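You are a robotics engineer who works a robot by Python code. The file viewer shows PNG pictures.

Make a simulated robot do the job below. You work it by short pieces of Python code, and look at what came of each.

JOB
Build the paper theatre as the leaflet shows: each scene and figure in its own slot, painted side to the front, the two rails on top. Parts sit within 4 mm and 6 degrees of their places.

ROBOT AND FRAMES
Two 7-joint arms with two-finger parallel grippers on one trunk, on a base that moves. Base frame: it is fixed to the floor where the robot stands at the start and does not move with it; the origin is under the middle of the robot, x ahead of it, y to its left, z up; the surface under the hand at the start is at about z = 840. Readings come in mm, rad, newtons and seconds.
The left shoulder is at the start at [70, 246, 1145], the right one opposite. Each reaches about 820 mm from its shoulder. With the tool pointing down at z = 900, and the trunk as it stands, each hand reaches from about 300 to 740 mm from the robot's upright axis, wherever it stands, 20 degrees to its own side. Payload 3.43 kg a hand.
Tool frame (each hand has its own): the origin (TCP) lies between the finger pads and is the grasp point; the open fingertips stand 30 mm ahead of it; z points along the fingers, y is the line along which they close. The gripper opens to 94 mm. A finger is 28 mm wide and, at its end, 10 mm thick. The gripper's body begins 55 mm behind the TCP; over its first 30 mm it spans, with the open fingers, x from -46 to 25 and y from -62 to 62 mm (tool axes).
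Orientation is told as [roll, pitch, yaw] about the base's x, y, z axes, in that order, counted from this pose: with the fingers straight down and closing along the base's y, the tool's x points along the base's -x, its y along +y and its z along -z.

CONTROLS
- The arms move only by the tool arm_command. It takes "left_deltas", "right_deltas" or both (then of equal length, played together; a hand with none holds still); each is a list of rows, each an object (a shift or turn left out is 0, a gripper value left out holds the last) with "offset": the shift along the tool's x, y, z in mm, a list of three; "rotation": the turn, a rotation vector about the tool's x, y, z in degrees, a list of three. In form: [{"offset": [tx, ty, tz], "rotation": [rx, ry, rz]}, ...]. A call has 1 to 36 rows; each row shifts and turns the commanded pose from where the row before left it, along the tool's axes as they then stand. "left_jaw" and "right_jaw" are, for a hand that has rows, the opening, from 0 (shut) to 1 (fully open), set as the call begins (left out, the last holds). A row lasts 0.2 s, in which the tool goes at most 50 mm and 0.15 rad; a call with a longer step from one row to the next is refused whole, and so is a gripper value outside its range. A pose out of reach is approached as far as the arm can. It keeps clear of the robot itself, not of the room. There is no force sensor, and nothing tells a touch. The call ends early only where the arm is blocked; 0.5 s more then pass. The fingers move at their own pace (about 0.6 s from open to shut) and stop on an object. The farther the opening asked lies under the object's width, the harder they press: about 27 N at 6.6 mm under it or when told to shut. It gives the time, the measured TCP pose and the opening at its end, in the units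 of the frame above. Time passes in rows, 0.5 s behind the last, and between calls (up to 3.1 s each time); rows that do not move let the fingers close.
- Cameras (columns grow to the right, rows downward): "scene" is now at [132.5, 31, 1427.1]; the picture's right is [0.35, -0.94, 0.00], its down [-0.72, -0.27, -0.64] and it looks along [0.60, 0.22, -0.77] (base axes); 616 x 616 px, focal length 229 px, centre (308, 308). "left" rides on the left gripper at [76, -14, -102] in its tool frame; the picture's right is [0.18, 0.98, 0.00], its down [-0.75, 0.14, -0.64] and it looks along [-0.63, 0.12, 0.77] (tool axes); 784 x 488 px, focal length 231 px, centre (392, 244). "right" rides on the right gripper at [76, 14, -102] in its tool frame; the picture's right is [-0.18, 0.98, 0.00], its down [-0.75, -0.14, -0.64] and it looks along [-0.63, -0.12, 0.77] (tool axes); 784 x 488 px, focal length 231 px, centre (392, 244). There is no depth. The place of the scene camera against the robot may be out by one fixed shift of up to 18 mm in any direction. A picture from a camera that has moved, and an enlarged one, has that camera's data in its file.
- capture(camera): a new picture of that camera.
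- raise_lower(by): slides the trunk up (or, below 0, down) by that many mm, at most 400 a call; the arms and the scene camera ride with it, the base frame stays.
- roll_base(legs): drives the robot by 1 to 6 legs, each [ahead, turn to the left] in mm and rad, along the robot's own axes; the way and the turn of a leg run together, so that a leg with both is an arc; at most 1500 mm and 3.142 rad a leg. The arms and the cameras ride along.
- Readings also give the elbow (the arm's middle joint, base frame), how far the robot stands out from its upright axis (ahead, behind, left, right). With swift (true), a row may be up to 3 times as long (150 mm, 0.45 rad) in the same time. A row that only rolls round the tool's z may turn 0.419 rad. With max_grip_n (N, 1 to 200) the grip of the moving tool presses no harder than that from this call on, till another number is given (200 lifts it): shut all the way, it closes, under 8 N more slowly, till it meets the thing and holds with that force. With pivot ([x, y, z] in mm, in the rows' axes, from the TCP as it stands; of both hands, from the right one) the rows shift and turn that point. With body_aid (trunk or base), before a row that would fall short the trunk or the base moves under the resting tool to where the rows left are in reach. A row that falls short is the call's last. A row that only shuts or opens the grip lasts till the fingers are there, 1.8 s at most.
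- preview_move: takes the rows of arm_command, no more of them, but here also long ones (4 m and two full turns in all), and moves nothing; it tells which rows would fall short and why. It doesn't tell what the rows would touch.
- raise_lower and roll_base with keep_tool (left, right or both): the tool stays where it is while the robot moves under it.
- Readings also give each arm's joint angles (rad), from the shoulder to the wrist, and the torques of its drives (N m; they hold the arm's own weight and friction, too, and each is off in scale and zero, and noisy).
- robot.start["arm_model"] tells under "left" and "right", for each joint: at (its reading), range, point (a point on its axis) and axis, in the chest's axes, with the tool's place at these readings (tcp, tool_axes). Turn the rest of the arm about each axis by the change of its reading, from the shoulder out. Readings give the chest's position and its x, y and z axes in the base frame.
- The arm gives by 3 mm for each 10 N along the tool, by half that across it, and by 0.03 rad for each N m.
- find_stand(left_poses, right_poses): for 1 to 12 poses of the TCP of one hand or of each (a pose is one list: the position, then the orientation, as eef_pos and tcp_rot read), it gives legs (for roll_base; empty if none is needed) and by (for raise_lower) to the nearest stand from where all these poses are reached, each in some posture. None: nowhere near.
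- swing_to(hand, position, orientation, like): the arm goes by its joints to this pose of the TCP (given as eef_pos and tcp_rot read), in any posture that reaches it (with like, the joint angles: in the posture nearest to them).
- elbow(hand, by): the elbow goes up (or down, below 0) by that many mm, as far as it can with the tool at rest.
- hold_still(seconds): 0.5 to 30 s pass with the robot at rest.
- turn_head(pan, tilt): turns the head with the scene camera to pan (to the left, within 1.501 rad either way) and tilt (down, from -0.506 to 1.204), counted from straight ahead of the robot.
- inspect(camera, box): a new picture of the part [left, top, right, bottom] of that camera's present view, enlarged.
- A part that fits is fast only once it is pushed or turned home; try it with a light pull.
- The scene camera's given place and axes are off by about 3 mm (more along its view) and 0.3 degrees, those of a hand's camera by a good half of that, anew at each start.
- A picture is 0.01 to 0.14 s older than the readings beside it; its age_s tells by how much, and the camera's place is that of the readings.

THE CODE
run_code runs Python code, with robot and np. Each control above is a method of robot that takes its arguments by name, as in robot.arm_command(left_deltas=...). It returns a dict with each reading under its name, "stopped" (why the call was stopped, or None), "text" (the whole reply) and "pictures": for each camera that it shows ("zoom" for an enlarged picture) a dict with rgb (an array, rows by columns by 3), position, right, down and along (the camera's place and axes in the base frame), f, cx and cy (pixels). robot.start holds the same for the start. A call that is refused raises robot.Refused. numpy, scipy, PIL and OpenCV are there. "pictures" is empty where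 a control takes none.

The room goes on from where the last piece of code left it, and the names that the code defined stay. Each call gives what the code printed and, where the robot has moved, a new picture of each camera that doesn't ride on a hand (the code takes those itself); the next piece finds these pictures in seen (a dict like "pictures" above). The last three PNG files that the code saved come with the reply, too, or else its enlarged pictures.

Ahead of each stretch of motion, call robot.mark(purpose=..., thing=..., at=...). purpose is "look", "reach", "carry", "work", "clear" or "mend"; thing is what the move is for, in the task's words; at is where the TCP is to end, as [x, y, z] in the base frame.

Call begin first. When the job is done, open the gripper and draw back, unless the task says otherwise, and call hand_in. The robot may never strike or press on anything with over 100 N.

Request:
begin()

```text
The code runs in /workdir/runs/start0.
clock: 0.0
left_eef_pos: [448.3, 365.8, 1102.2]
left_tcp_rot: [0.001, -0.001, 0.001]
left_finger_gap: 94.4
left_joint angles: [2.913, -0.052, -0.374, 1.861, 0.504, -1.283, -0.066]
left_joint torques: [12.97, -1.66, -1.84, -5.38, -0.06, 0.02, 0.1]
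left_elbow: [163.7, 242.0, 1421.6]
right_eef_pos: [357.3, -25.4, 1095.3]
right_tcp_rot: [0.0, 0.0, -0.002]
right_finger_gap: 94.2
right_joint angles: [2.365, 0.443, 1.255, 2.0, 1.761, 1.637, -2.264]
right_joint torques: [11.7, 2.36, 5.53, -4.9, 0.07, 0.17, -0.19]
right_elbow: [265.7, -344.3, 1332.6]
trunk travel left (down, up): [-725.0, 115.0]
robot x, y, heading: [-0.2, 0.7, 0.002]
stands out: [496.0, 272.0, 428.0, 412.0]
chest position: [0.8, 0.1, 1145.4]
chest axes: [[1.0, 0.0, -0.0001], [0.0, 1.0, -0.0001], [0.0001, 0.0001, 1.0]]
head pan, tilt: [0.36, 0.881]
at 0 s; pictures: scene
```

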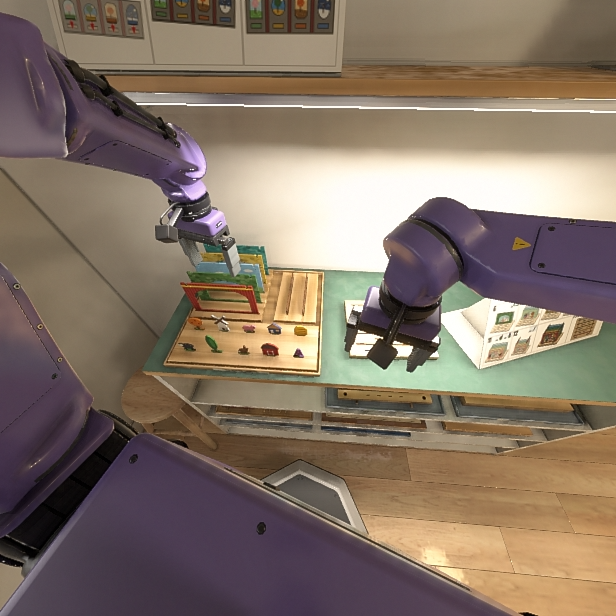

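```python
from PIL import Image
print(robot.start.keys())
for k,v in robot.start.items():
    if k not in('pictures','text'): print(k,v)
p=robot.start['pictures']['scene']
print({k:v for k,v in p.items() if k!='rgb'})
r=robot.inspect(camera='scene',box=[150,230,350,400])
r=robot.inspect(camera='scene',box=[30,0,350,120])
r=robot.inspect(camera='scene',box=[430,260,616,400])
```

```text
dict_keys(['stopped', 'text', 'clock', 'left_eef_pos', 'left_tcp_rot', 'left_finger_gap', 'left_joint angles', 'left_joint torques', 'left_elbow', 'right_eef_pos', 'right_tcp_rot', 'right_finger_gap', 'right_joint angles', 'right_joint torques', 'right_elbow', 'trunk travel left (down, up)', 'robot x, y, heading', 'stands out', 'chest position', 'chest axes', 'head pan, tilt', 'pictures', 'arm_model'])
stopped None
clock 0.0
left_eef_pos [448.3, 365.8, 1102.2]
left_tcp_rot [0.001, -0.001, 0.001]
left_finger_gap 94.4
left_joint angles [2.913, -0.052, -0.374, 1.861, 0.504, -1.283, -0.066]
left_joint torques [12.97, -1.66, -1.84, -5.38, -0.06, 0.02, 0.1]
left_elbow [163.7, 242.0, 1421.6]
right_eef_pos [357.3, -25.4, 1095.3]
right_tcp_rot [0.0, 0.0, -0.002]
right_finger_gap 94.2
right_joint angles [2.365, 0.443, 1.255, 2.0, 1.761, 1.637, -2.264]
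right_joint torques [11.7, 2.36, 5.53, -4.9, 0.07, 0.17, -0.19]
right_elbow [265.7, -344.3, 1332.6]
trunk travel left (down, up) [-725.0, 115.0]
robot x, y, heading [-0.2, 0.7, 0.002]
stands out [496.0, 272.0, 428.0, 412.0]
chest position [0.8, 0.1, 1145.4]
chest axes [[1.0, 0.0, -0.0001], [0.0, 1.0, -0.0001], [0.0001, 0.0001, 1.0]]
head pan, tilt [0.36, 0.881]
arm_model {'left': {'at': [2.91295, -0.05201, -0.37367, 1.8607, 0.50457, -1.28352, -0.0658], 'range': [[-1.15192, 2.96706], [-0.40143, 2.56563], [-2.56563, 2.56563], [0.03491, 2.51327], [-2.86234, 2.86234], [-2.86234, 2.86234], [-3.00197, 3.00197]], 'point': [[69.9, 177.0, 0.1], [69.9, 246.2, 0.1], [89.5, 241.7, 84.6], [162.4, 242.0, 276.0], [263.0, 282.6, 252.5], [446.9, 365.4, 147.4], [446.9, 365.4, 92.4]], 'axis': [[0.0, -1.0, -0.0001], [-0.974, 0.0, 0.2265], [-0.2261, 0.052, -0.9727], [-0.3447, 0.9297, 0.1298], [-0.8084, -0.3643, 0.4624], [0.0567, -0.8641, 0.5], [-0.0001, -0.0002, 1.0]], 'slides': [False, False, False, False, False, False, False], 'tcp': [446.9, 365.5, -42.6], 'tool_axes': [[-1.0, 0.0002, -0.0001], [0.0002, 1.0, 0.0002], [0.0001, 0.0002, -1.0]]}, 'right': {'at': [2.36562, 0.44419, 1.25576, 1.99962, 1.76051, 1.63677, -2.26387], 'range': [[-1.15192, 2.96706], [-0.40143, 2.56563], [-2.56563, 2.56563], [0.03491, 2.51327], [-2.86234, 2.86234], [-2.86234, 2.86234], [-3.00197, 3.00197]], 'point': [[69.9, -177.1, 0.1], [69.9, -246.3, 0.1], [124.8, -283.7, 56.0], [268.0, -345.3, 188.9], [312.6, -243.6, 185.8], [357.7, -25.4, 140.3], [357.8, -25.4, 85.3]], 'axis': [[0.0, -1.0, -0.0001], [0.7138, 0.0, -0.7004], [0.6324, -0.4297, 0.6445], [-0.5854, 0.2798, 0.7609], [0.1984, 0.9595, -0.2001], [-0.6648, 0.5544, -0.5007], [0.0011, 0.0004, -1.0]], 'slides': [False, False, False, False, False, False, False], 'tcp':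 [357.9, -25.3, -49.7], 'tool_axes': [[-1.0, 0.0014, -0.0011], [0.0014, 1.0, 0.0004], [0.0011, 0.0004, -1.0]]}}
{'position': array([ 132.5,   31. , 1427.1]), 'right': array([ 0.3517, -0.9361,  0.    ]), 'down': array([-0.7222, -0.2714, -0.6362]), 'along': array([ 0.5955,  0.2237, -0.7715]), 'f': 229.4, 'cx': 308.0, 'cy': 308.0, 'age_s': 0.021}
at 0 s; pictures: 002_zoom.png, 003_zoom.png, 004_zoom.png
```

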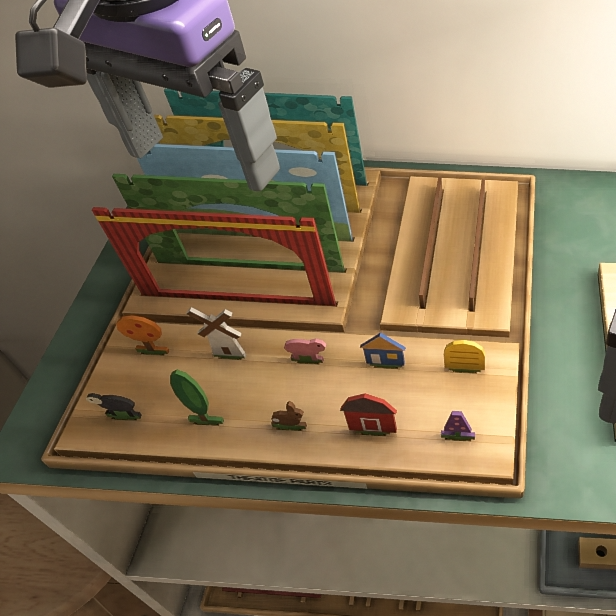

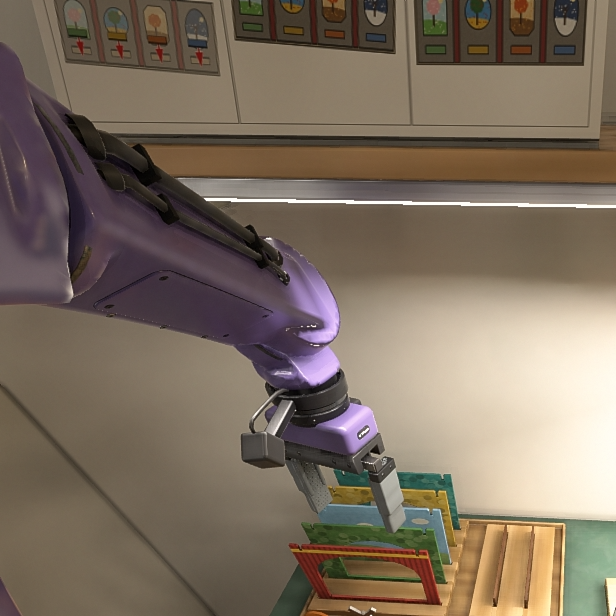

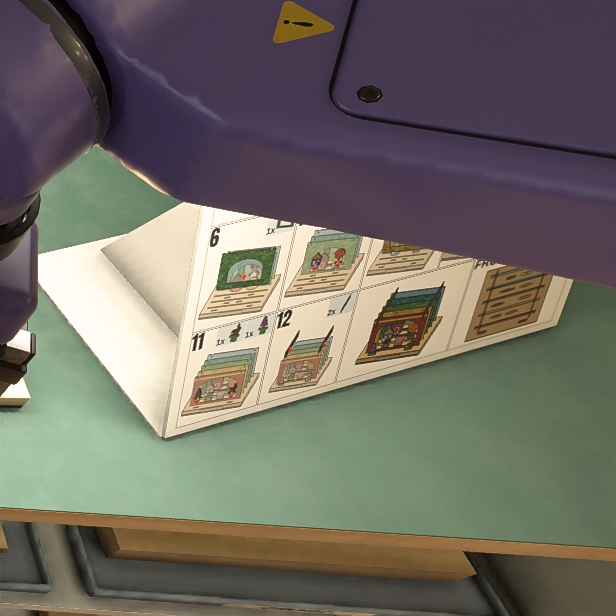

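```python
def sv(r,cam,name,scale=1):
    p=r['pictures'][cam]
    im=Image.fromarray(p['rgb'])
    if scale!=1: im=im.resize((int(im.width*scale),int(im.height*scale)),Image.LANCZOS)
    im.save(name); return p
L0=sv(robot.capture(camera='left'),'left','l0.png',1.5)
R0=sv(robot.capture(camera='right'),'right','r0.png',1.5)
for p in (L0,R0): print({k:v for k,v in p.items() if k!='rgb'})
```

```text
{'position': array([ 371.4,  351.4, 1204.5]), 'right': array([-0.1846,  0.9828,  0.001 ]), 'down': array([0.7536, 0.1409, 0.642 ]), 'along': array([ 0.6308,  0.1192, -0.7667]), 'f': 230.6, 'cx': 392.0, 'cy': 244.0, 'age_s': 0.035}
{'position': array([ 280.1,  -10.9, 1197.4]), 'right': array([1.858e-01, 9.825e-01, 2.000e-04]), 'down': array([ 0.7522, -0.1424,  0.6433]), 'along': array([ 0.6321, -0.1194, -0.7656]), 'f': 230.6, 'cx': 392.0, 'cy': 244.0, 'age_s': 0.027}
at 0 s; pictures: l0.png, r0.png
```

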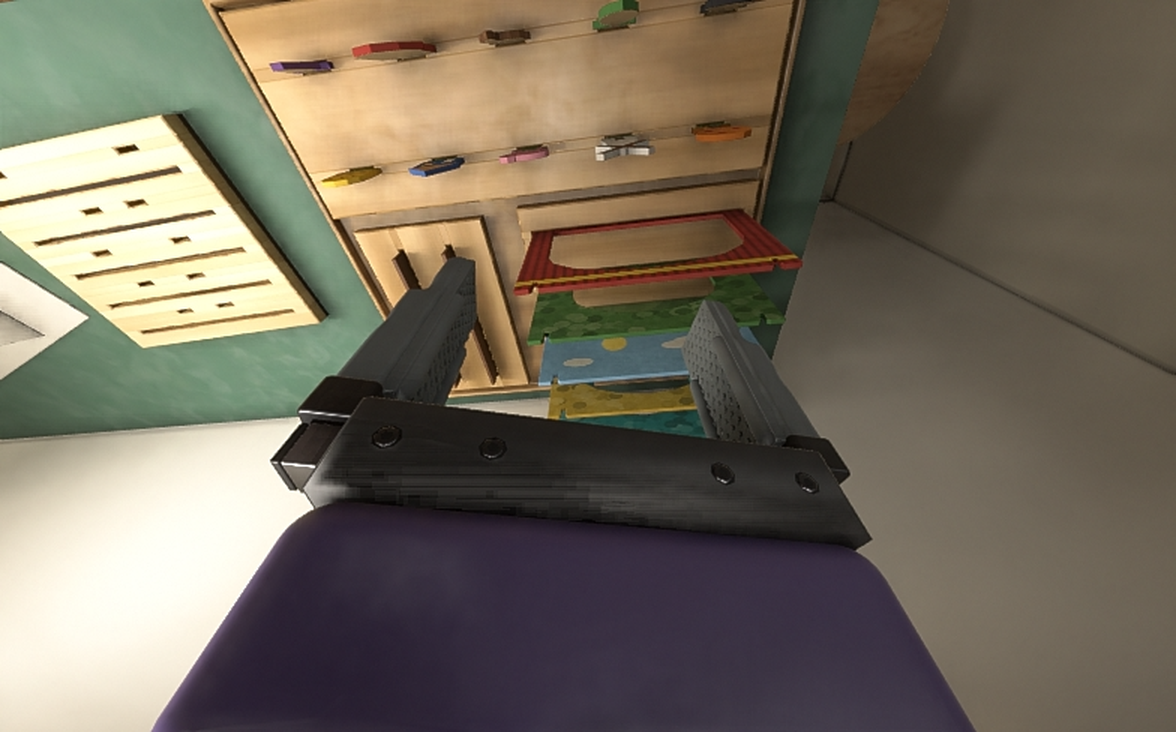

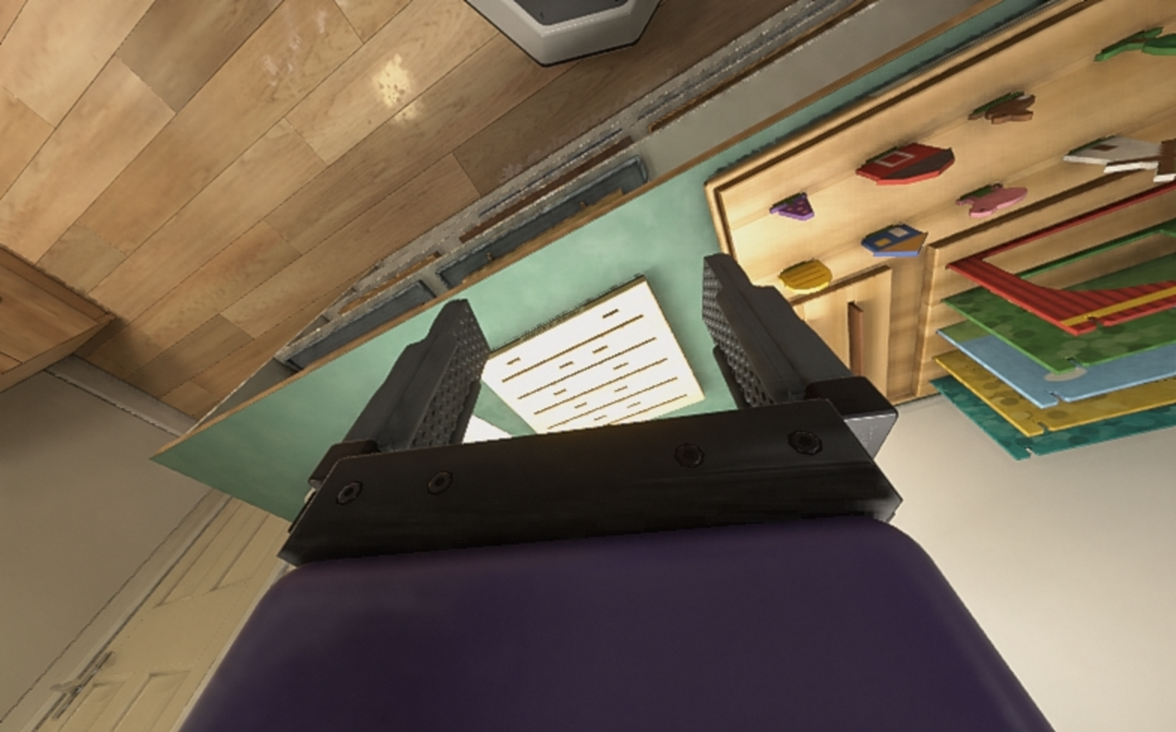

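```python
np.set_printoptions(precision=1,suppress=True)
def ray(p,u,v):
    d=np.array(p['along'])+np.array(p['right'])*(u-p['cx'])/p['f']+np.array(p['down'])*(v-p['cy'])/p['f']
    return np.array(p['position'],float),d/np.linalg.norm(d)
def onz(p,u,v,z):
    o,d=ray(p,u,v); return o+d*(z-o[2])/d[2]
def proj(p,P):
    q=np.array(P,float)-np.array(p['position'])
    w=q@np.array(p['along'])
    return np.array([p['cx']+p['f']*(q@np.array(p['right']))/w,p['cy']+p['f']*(q@np.array(p['down']))/w])
def tri(obs):
    A=np.zeros((3,3));b=np.zeros(3)
    for p,u,v in obs:
        o,d=ray(p,u,v);M=np.eye(3)-np.outer(d,d);A+=M;b+=M@o
    X=np.linalg.solve(A,b)
    return X,[round(float(np.linalg.norm(proj(p,X)-[u,v])),1) for p,u,v in obs]
S0=robot.start['pictures']['scene']
for n,(u,v) in dict(leafL=(480,368),leafR=(599,333),leafback=(441,314),tabFL=(143,371),tabFR=(610,397),tabBack=(330,270),trayFR=(320,375),trayFL=(165,366),trayBR=(324,271),stageFL=(350,358),stageBL=(345,300)).items():
    print(n,onz(S0,u,v,840))
print('stage L cam',[onz(L0,u/1.5,v/1.5,855) for u,v in [(163,115),(312,321),(145,347)]])
print('stage R cam',[onz(R0,u/1.5,v/1.5,855) for u,v in [(643,279),(703,398)]])
print(tri([(L0,163/1.5,115/1.5),(R0,643/1.5,279/1.5)]),tri([(L0,312/1.5,321/1.5),(R0,703/1.5,398/1.5)]))
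```

```text
leafL [ 552.1 -312.8  840. ]
leafR [ 804.9 -662.6  840. ]
leafback [ 713.9 -211.9  840. ]
tabFL [222.  541.3 840. ]
tabFR [ 581.2 -611.2  840. ]
tabBack [792.5 188.7 840. ]
trayFR [379.6  89.5 840. ]
trayFL [254.5 496.1 840. ]
trayBR [779.  208.5 840. ]
stageFL [456.6  26.6 840. ]
stageBL [663.3  95.4 840. ]
stage L cam [array([459.4,  14.1, 855. ]), array([650.7,  70.8, 855. ]), array([ 730.7, -147.8,  855. ])]
stage R cam [array([454.5,  15.9, 855. ]), array([650.4,  83.2, 855. ])]
(array([457.2,  15.5, 854.9]), [2.0, 1.5]) (array([640.6,  80.3, 865.7]), [0.7, 0.6])
at 0 s; pictures: none, as the robot has not moved
```

```python
r=robot.inspect(camera='scene',box=[475,285,545,370]); Z1=r['pictures']['zoom']; print({k:v for k,v in Z1.items() if k!='rgb'},Z1['rgb'].shape)
r=robot.inspect(camera='scene',box=[525,285,610,360])
r=robot.inspect(camera='left',box=[0,60,230,245]); Z2=r['pictures']['zoom']; print({k:v for k,v in Z2.items() if k!='rgb'},Z2['rgb'].shape)
```

```text
{'position': array([ 132.5,   31. , 1427.1]), 'right': array([ 0.4, -0.9,  0. ]), 'down': array([-0.7, -0.3, -0.6]), 'along': array([ 0.6,  0.2, -0.8]), 'f': 1662.8, 'cx': -1155.9, 'cy': 166.7, 'age_s': 0.021} (616, 616, 3)
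{'position': array([ 371.4,  351.4, 1204.5]), 'right': array([-0.2,  1. ,  0. ]), 'down': array([0.8, 0.1, 0.6]), 'along': array([ 0.6,  0.1, -0.8]), 'f': 608.4, 'cx': 1034.0, 'cy': 485.4, 'age_s': 0.035} (488, 784, 3)
at 0 s; pictures: 007_zoom.png, 008_zoom.png, 009_zoom.png
```

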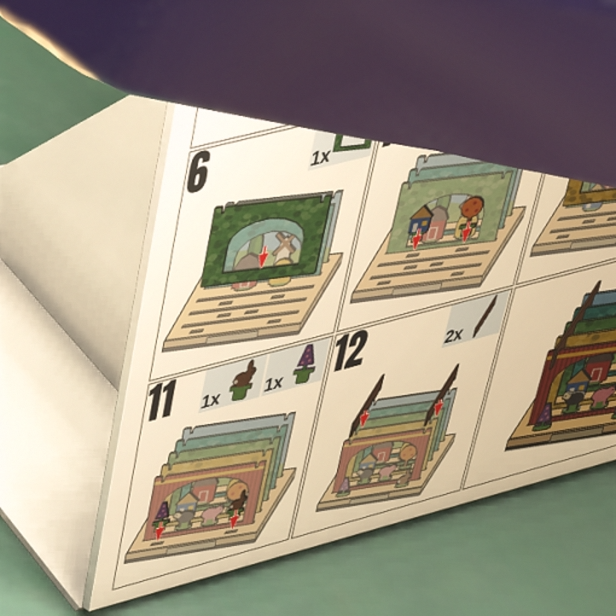

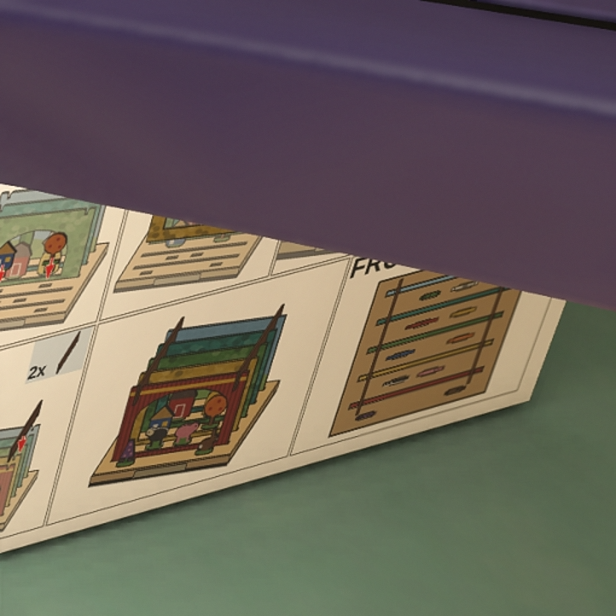

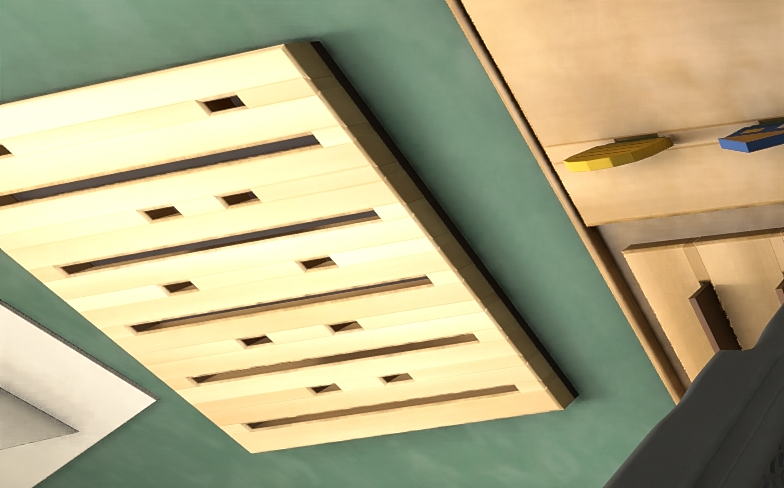

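```python
from scipy.spatial.transform import Rotation as Rot, Slerp
np.set_printoptions(precision=2,suppress=True,linewidth=160)
R0m=np.diag([-1.,1,-1])
def Rof(rpy): return Rot.from_euler('xyz',rpy).as_matrix()@R0m
def rpyof(R): return Rot.from_matrix(R@R0m).as_euler('xyz')
ST={'r':robot.start}
def pose(h,r=None):
    r=r or ST['r']; return np.array(r[h+'_eef_pos'],float),Rof(r[h+'_tcp_rot'])
def rows_from(p,R,seq):
    rows=[]
    for q,Q in seq:
        rows.append({'offset':[float(x) for x in R.T@(q-p)],'rotation':[float(x) for x in Rot.from_matrix(R.T@Q).as_rotvec(degrees=True)]})
        p,R=q,Q
    return rows
def line(p,R,q,Q,step=45,ang=0.14,nmin=1):
    q=np.array(q,float)
    rv=Rot.from_matrix(R.T@Q).as_rotvec()
    n=int(max(nmin,np.ceil(np.linalg.norm(q-p)/step),np.ceil(np.linalg.norm(rv)/ang)))
    return [(p+(q-p)*i/n,R@Rot.from_rotvec(rv*i/n).as_matrix()) for i in range(1,n+1)]
# leaflet lean
A=onz(S0,480,368,840);B=onz(S0,599,333,840);e=(B-A)/np.linalg.norm(B-A)
o,d1=ray(Z1,85,608);o,d2=ray(Z1,172,103);n=np.cross(d1,d2);up=np.cross(n,e);up/=np.linalg.norm(up);up*=np.sign(up[2]);print(up,A+up*300,B+up*300)
print('base tip',onz(S0,300,460,150),onz(S0,300,460,250))
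p,R=pose('right')
seq=line(p,R,[450,-520,1120],Rof([0,-1.0,0.15]))
rows=rows_from(p,R,seq)
print(len(rows));print(robot.preview_move(right_deltas=rows)['text'])
```

```text
[0.4  0.29 0.87] [ 672.76 -225.57 1100.46] [ 925.52 -575.41 1100.46]
base tip [244.58 112.91 150.  ] [235.81 106.49 250.  ]
12
right hand would fall short: row 9, 10, 11, 12 (row 9: joint 3, 7 at its end (1 is at the shoulder); short by 14.0 mm and 0.035 rad; another posture of the arm reaches the last pose; with body_aid the robot looks for a place from which the rows are in reach)
at 0 s; pictures: scene
```

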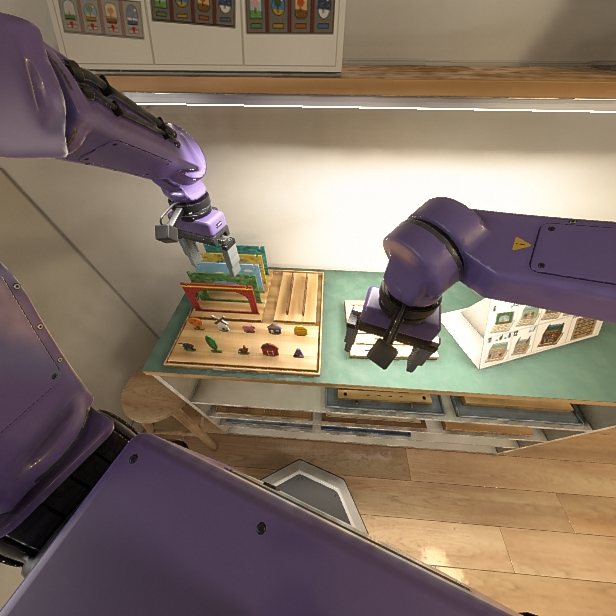

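```python
p,R=pose('right')
for q,rpy in [([450,-520,1120],[0,-0.8,0.3]),([450,-520,1120],[0,-0.7,0.0]),([450,-560,1120],[0,-0.8,-0.2]),([470,-560,1100],[0,-0.9,0.0]),([480,-540,1080],[0,-0.8,0.2]),([450,-520,1150],[0,-0.6,0.1]),([480,-520,1150],[0,-0.7,0.1]),([480,-520,1080],[0,-1.0,-0.1])]:
    rows=rows_from(p,R,line(p,R,q,Rof(rpy)))
    print(q,rpy,len(rows),robot.preview_move(right_deltas=rows)['text'][:200].split('\n')[0])
```

```text
[450, -520, 1120] [0, -0.8, 0.3] 12 right hand would fall short: row 7, 8, 9, 10, 11, 12 (row 7: joint 1, 7 at its end (1 is at the shoulder); short by 25.0 mm and 0.035 rad; another posture of the arm reaches the last pose; with body_a
[450, -520, 1120] [0, -0.7, 0.0] 12 right hand would fall short: row 8, 9, 10, 11, 12 (row 8: joint 7 at its end (1 is at the shoulder); short by 28.0 mm and 0.035 rad; another posture of the arm reaches the last pose; with body_aid the
[450, -560, 1120] [0, -0.8, -0.2] 13 right hand would fall short: row 13 (row 13: joint 7 at its end (1 is at the shoulder); short by 39.0 mm and 0.052 rad; another posture of the arm reaches the last pose; with body_aid the robot looks 
[470, -560, 1100] [0, -0.9, 0.0] 13 right hand would fall short: row 11, 12, 13 (row 11: joint 3, 7 at its end (1 is at the shoulder); short by 34.0 mm and 0.052 rad; another posture of the arm reaches the last pose; with body_aid the r
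[480, -540, 1080] [0, -0.8, 0.2] 12 right hand would fall short: row 7, 8, 9, 10, 11, 12 (row 7: joint 1, 7 at its end (1 is at the shoulder); short by 15.0 mm and 0.017 rad; another posture of the arm reaches the last pose; with body_a
[450, -520, 1150] [0, -0.6, 0.1] 12 right hand would fall short: row 7, 8, 9, 10, 11, 12 (row 7: joint 1, 7 at its end (1 is at the shoulder); short by 8.0 mm and 0.017 rad; another posture of the arm reaches the last pose; with body_ai
[480, -520, 1150] [0, -0.7, 0.1] 12 right hand would fall short: row 8, 9, 10, 11, 12 (row 8: joint 1, 7 at its end (1 is at the shoulder); short by 38.0 mm and 0.052 rad; another posture of the arm reaches the last pose; with body_aid 
[480, -520, 1080] [0, -1.0, -0.1] 12 every row is in reach
at 0 s; pictures: scene
```

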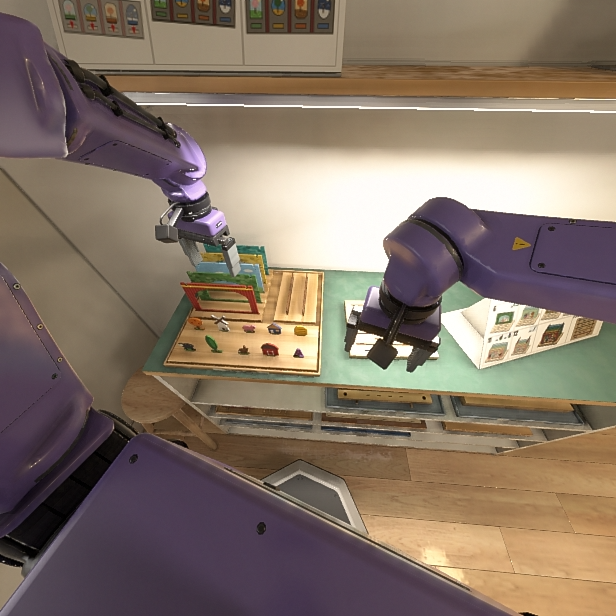

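```python
def camtool(P,h,r):
    p,R=pose(h,r)
    return R.T@(np.array(P['position'])-p),R.T@np.array([P['right'],P['down'],P['along']]).T
CT={'left':camtool(L0,'left',robot.start),'right':camtool(R0,'right',robot.start)}
print(CT)
def vcam(h,p,R):
    t,M=CT[h];W=R@M
    return dict(position=np.array(p)+R@t,right=W[:,0],down=W[:,1],along=W[:,2],f=230.6,cx=392,cy=244)
p,R=pose('right')
for q,rpy in [([480,-520,1080],[0,-1.0,-0.1]),([480,-520,1080],[0,-1.2,-0.1]),([470,-540,1080],[0,-1.25,0.0]),([470,-560,1060],[0,-1.3,0.1]),([450,-540,1060],[0,-1.25,-0.1])]:
    c=vcam('right',q,Rof(rpy))
    rows=rows_from(p,R,line(p,R,q,Rof(rpy)))
    print(q,rpy,[proj(c,X).round() for X in (A,B,A+up*300,B+up*300)],robot.preview_move(right_deltas=rows)['text'][:100].split('\n')[0])
```

```text
{'left': (array([  76.81,  -14.22, -102.39]), array([[ 0.18, -0.75, -0.63],
       [ 0.98,  0.14,  0.12],
       [-0.  , -0.64,  0.77]])), 'right': (array([  77.23,   14.35, -102.1 ]), array([[-0.18, -0.75, -0.63],
       [ 0.98, -0.14, -0.12],
       [-0.  , -0.64,  0.77]]))}
[480, -520, 1080] [0, -1.0, -0.1] [array([ 719., -267.]), array([335., 104.]), array([688., 197.]), array([407., 226.])] every row is in reach
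[480, -520, 1080] [0, -1.2, -0.1] [array([ 909., -587.]), array([316.,  49.]), array([687., 167.]), array([401., 190.])] every row is in reach
[470, -540, 1080] [0, -1.25, 0.0] [array([ 860., -480.]), array([302.,  35.]), array([653., 158.]), array([390., 182.])] right hand would fall short: row 12 (row 12: joint 7 at its end (1 is at the shoulder); short by 8.0
[470, -560, 1060] [0, -1.3, 0.1] [array([ 819., -355.]), array([289.,  33.]), array([626., 164.]), array([380., 183.])] right hand would fall short: row 11, 12, 13 (row 11: joint 7 at its end (1 is at the shoulder); shor
[450, -540, 1060] [0, -1.25, -0.1] [array([ 874., -412.]), array([333.,  52.]), array([678., 173.]), array([410., 185.])] right hand would fall short: row 6, 7, 8, 9, 10, 11 (row 6: joint 4 at its end (1 is at the shoulder
at 0 s; pictures: scene
```

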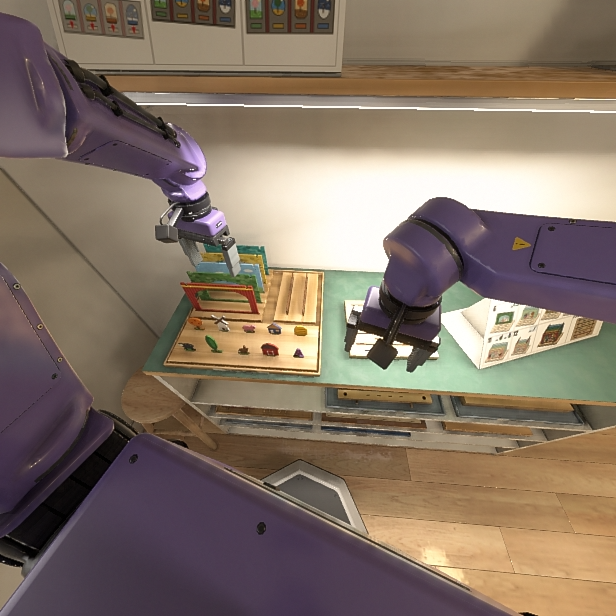

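```python
p,R=pose('right')
for q,rpy in [([480,-530,1070],[0,-0.8,-0.1]),([480,-530,1070],[0,-0.9,-0.1]),([480,-520,1080],[0,-1.0,-0.1])]:
    rows=rows_from(p,R,line(p,R,q,Rof(rpy)))
    t=robot.preview_move(right_deltas=rows)['text']
    print(q,rpy,t[:100])
    if t.startswith('every'): break
robot.mark(purpose='look',thing='leaflet',at=q)
r=robot.arm_command(right_deltas=rows); ST['r']=r
print(r['text'])
R1=robot.capture(camera='right')['pictures']['right']
Image.fromarray(R1['rgb']).rotate(180).resize((1568,976),Image.LANCZOS).save('r1.png')
```

```text
[480, -530, 1070] [0, -0.8, -0.1] right hand would fall short: row 12 (row 12: joint 7 at its end (1 is at the shoulder); short by 5.0
[480, -530, 1070] [0, -0.9, -0.1] every row is in reach
clock: 3.2
left_eef_pos: [448.3, 365.7, 1102.2]
left_tcp_rot: [0.001, -0.001, 0.001]
left_finger_gap: 94.4
left_joint angles: [2.913, -0.051, -0.374, 1.859, 0.504, -1.286, -0.065]
left_joint torques: [12.72, -1.83, -1.76, -5.51, -0.06, 0.11, 0.09]
left_elbow: [162.1, 239.1, 1419.6]
right_eef_pos: [483.0, -531.7, 1070.1]
right_tcp_rot: [0.005, -0.9, -0.105]
right_finger_gap: 94.2
right_joint angles: [1.21, 1.944, 1.976, 2.033, 1.246, 0.812, -3.016]
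right_joint torques: [4.62, 5.49, 8.42, -1.49, -0.09, -0.5, -0.12]
right_elbow: [1.0, -527.4, 1182.0]
right joints allow a turn about the tool's z of: [6.109, 0.0]
trunk travel left (down, up): [-725.0, 115.0]
robot x, y, heading: [-0.2, 0.7, 0.002]
stands out: [520.0, 272.0, 428.0, 594.0]
chest position: [-1.2, -0.8, 1143.9]
chest axes: [[1.0, 0.0, 0.0], [0.0, 1.0, 0.0], [0.0, 0.0, 1.0]]
head pan, tilt: [0.36, 0.881]
at 3 s; pictures: scene, r1.png
```

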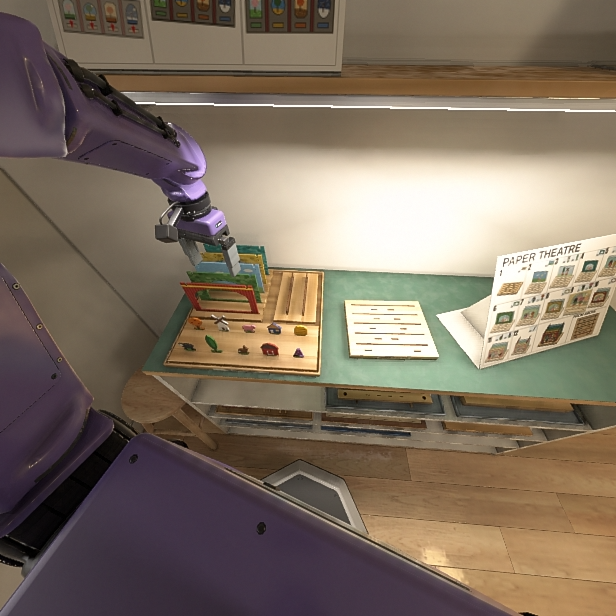

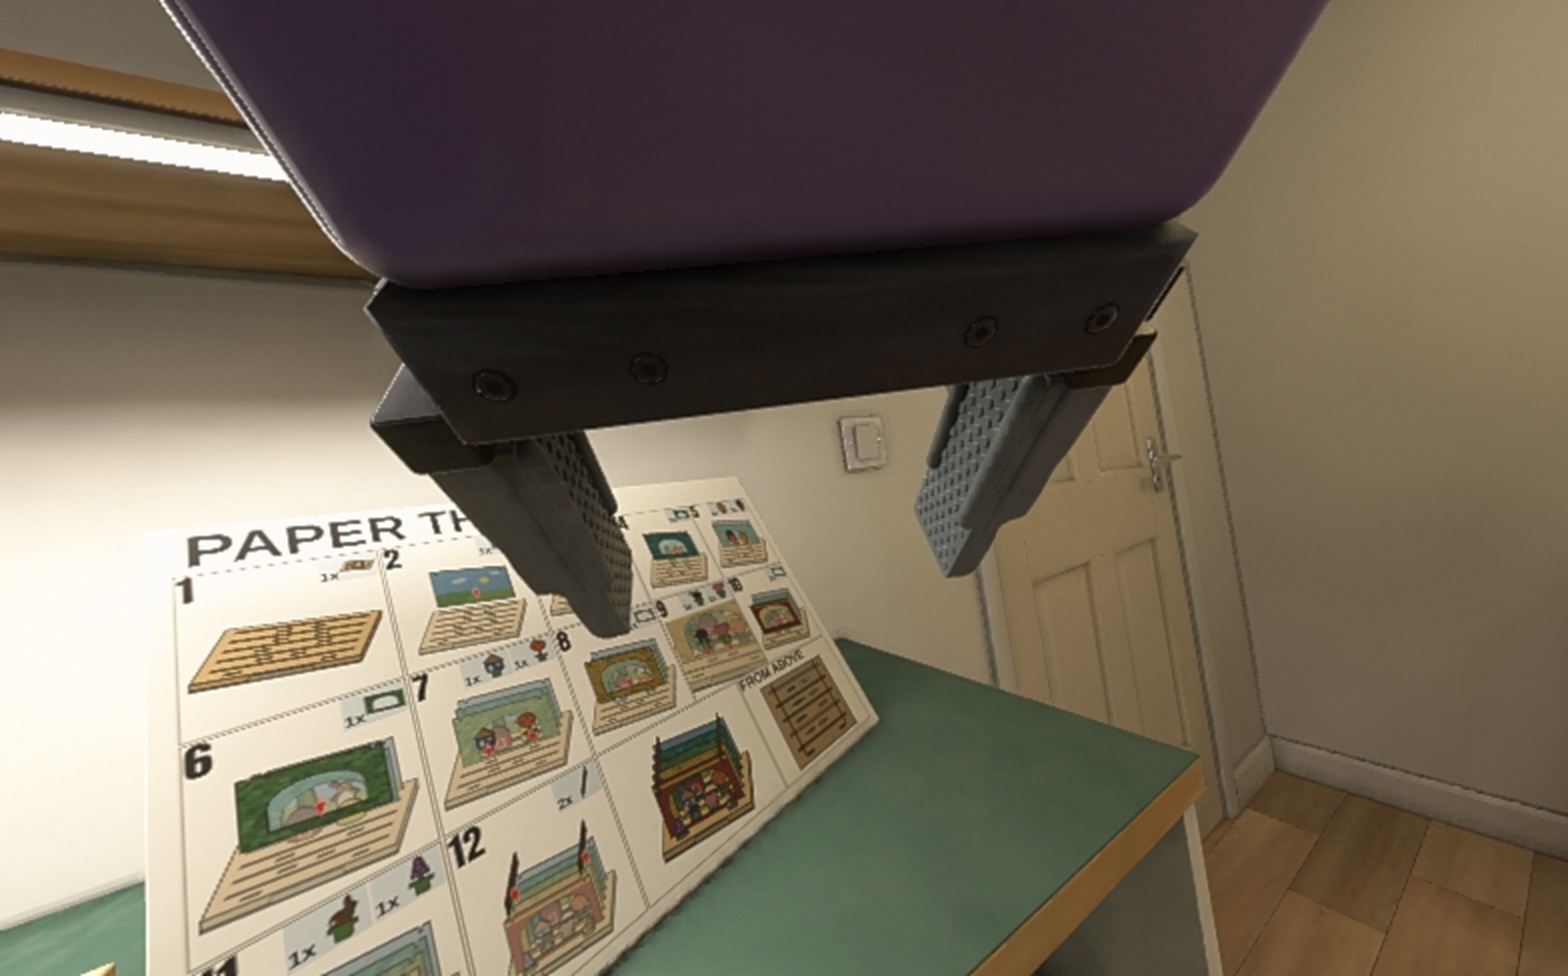

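```python
import cv2
S1=seen['scene']
def zoom(cam,box):
    return robot.inspect(camera=cam,box=[int(x) for x in box])['pictures']['zoom']
def warp(P,O,ex,ey,w,h,s):
    # orthophoto of the plane O+ex*i+ey*j (mm), s px per mm
    ii,jj=np.meshgrid(np.arange(int(w*s))/s,np.arange(int(h*s))/s)
    X=np.array(O)+ii[...,None]*ex+jj[...,None]*ey-np.array(P['position'])
    ww=X@np.array(P['along'])
    u=P['cx']+P['f']*(X@np.array(P['right']))/ww-0.5;v=P['cy']+P['f']*(X@np.array(P['down']))/ww-0.5
    return cv2.remap(np.ascontiguousarray(P['rgb']),u.astype('f4'),v.astype('f4'),cv2.INTER_CUBIC,borderValue=0)
Za=zoom('scene',[476,245,576,370]);Zb=zoom('scene',[520,230,616,350])
O=A+up*320-e*10
Image.fromarray(warp(Za,O,e,-up,300,330,4)).save('la.png')
Image.fromarray(warp(Zb,O+e*150,e,-up,300,330,4)).save('lb.png')
Zc=zoom('right',[340,100,520,260])
Image.fromarray(warp(Zc,O+e*150,e,-up,300,330,4)).save('lc.png')
```

```text
at 3 s; pictures: la.png, lb.png, lc.png
```

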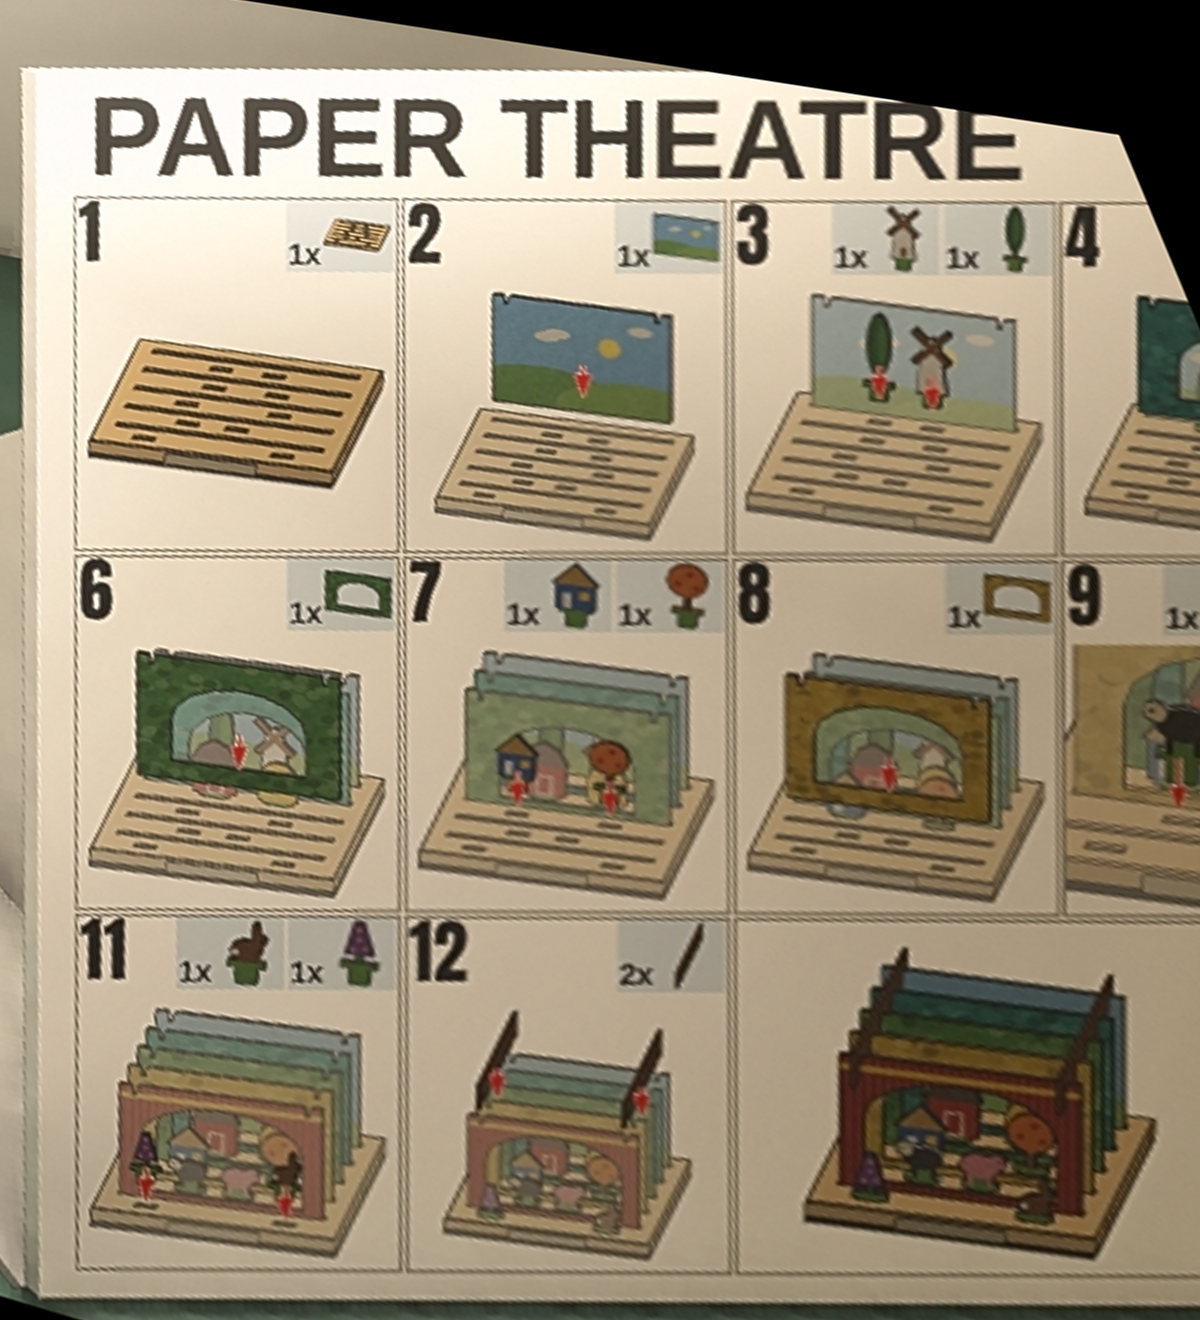

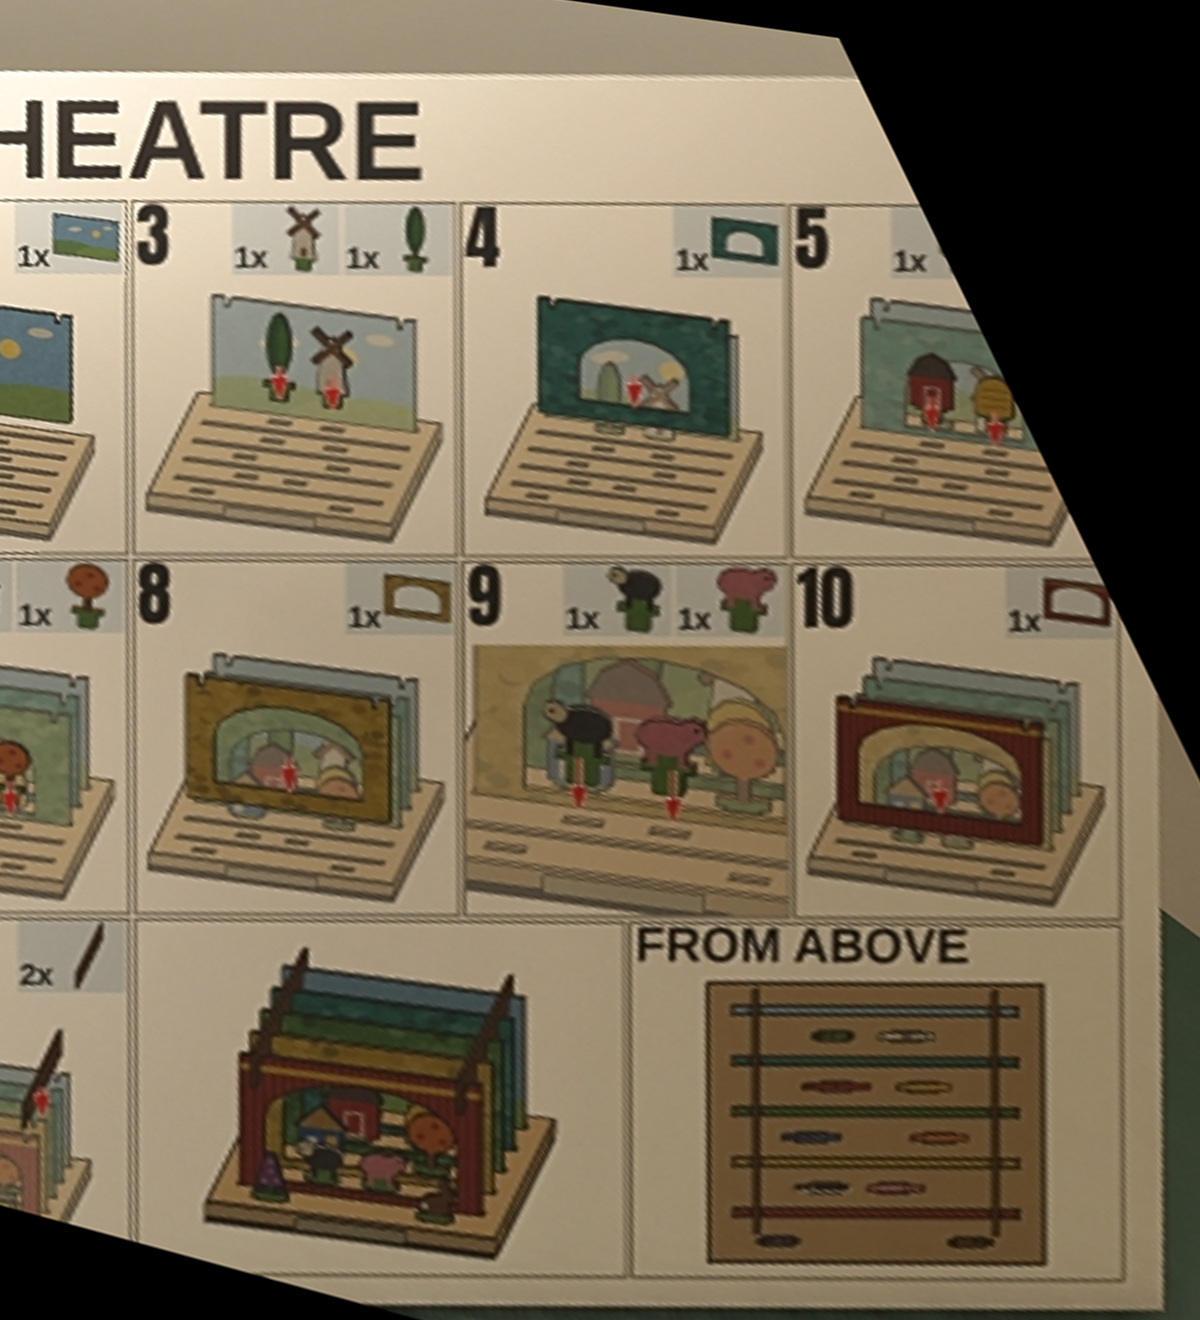

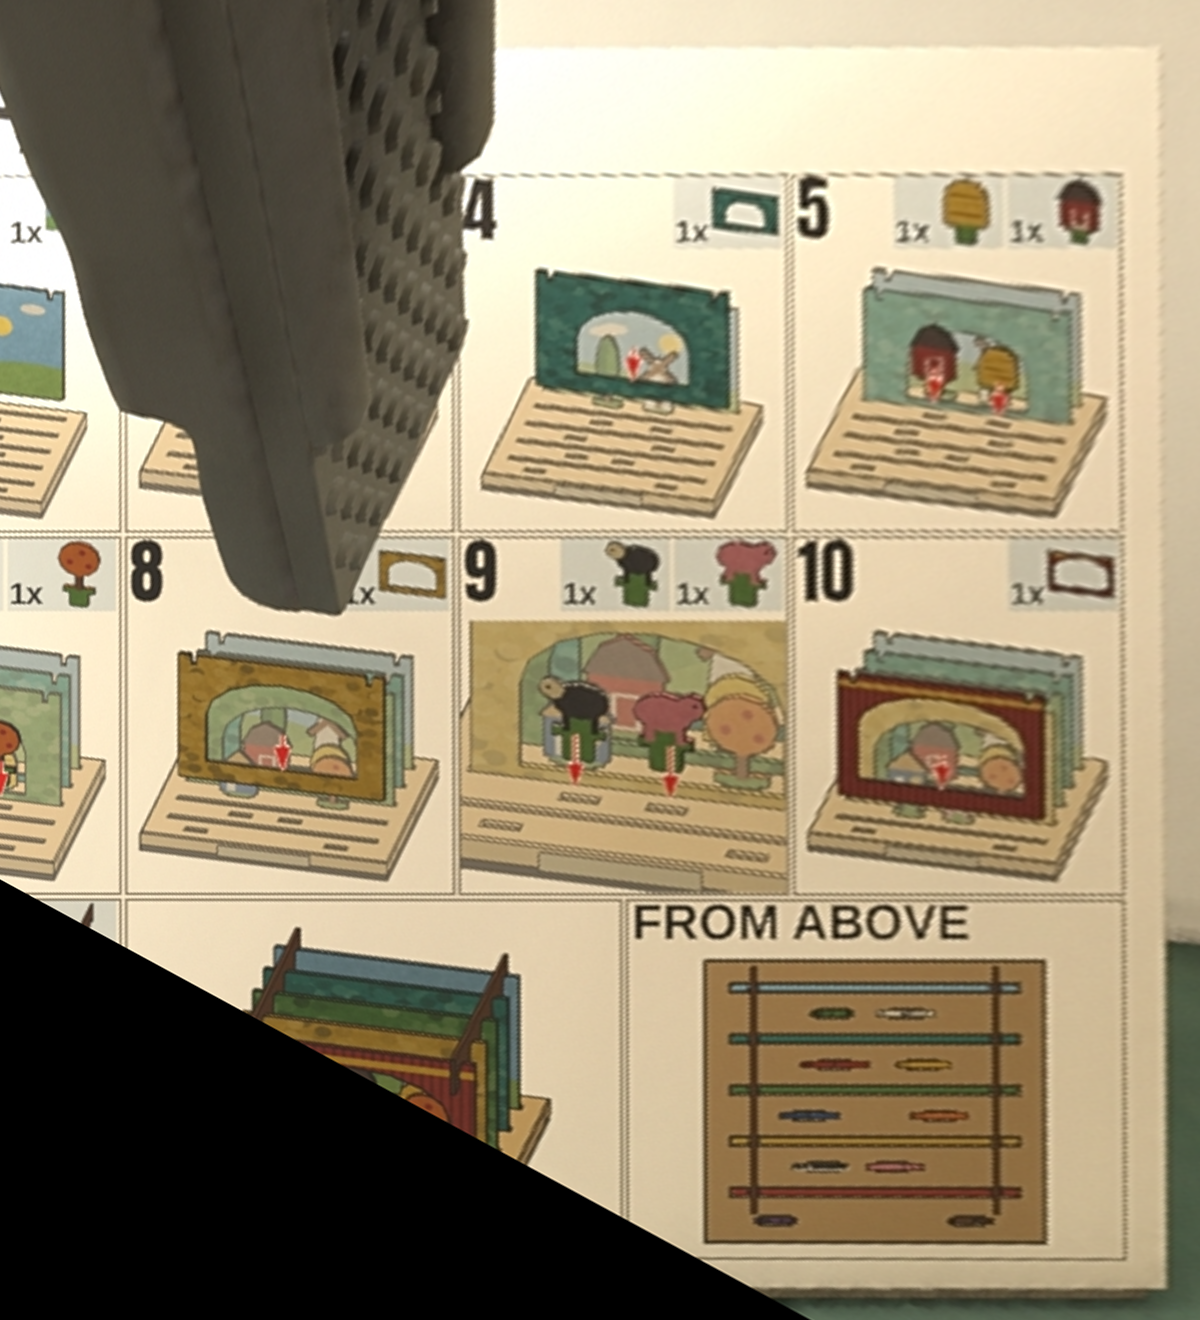

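```python
ZS=zoom('scene',[340,280,444,384])
ZT1=zoom('scene',[172,232,276,336])
ZT2=zoom('scene',[236,256,340,360])
ZT3=zoom('scene',[160,285,264,389])
ZT4=zoom('scene',[226,285,330,389])
def show(P,name,s=2,rot=False):
    im=Image.fromarray(P['rgb']); im=im.resize((int(im.width*s),int(im.height*s)),Image.LANCZOS)
    if rot: im=im.rotate(180)
    im.save(name)
show(ZS,'a.png');show(ZT1,'b.png');show(ZT2,'c.png')
```

```text
at 3 s; pictures: a.png, b.png, c.png
```

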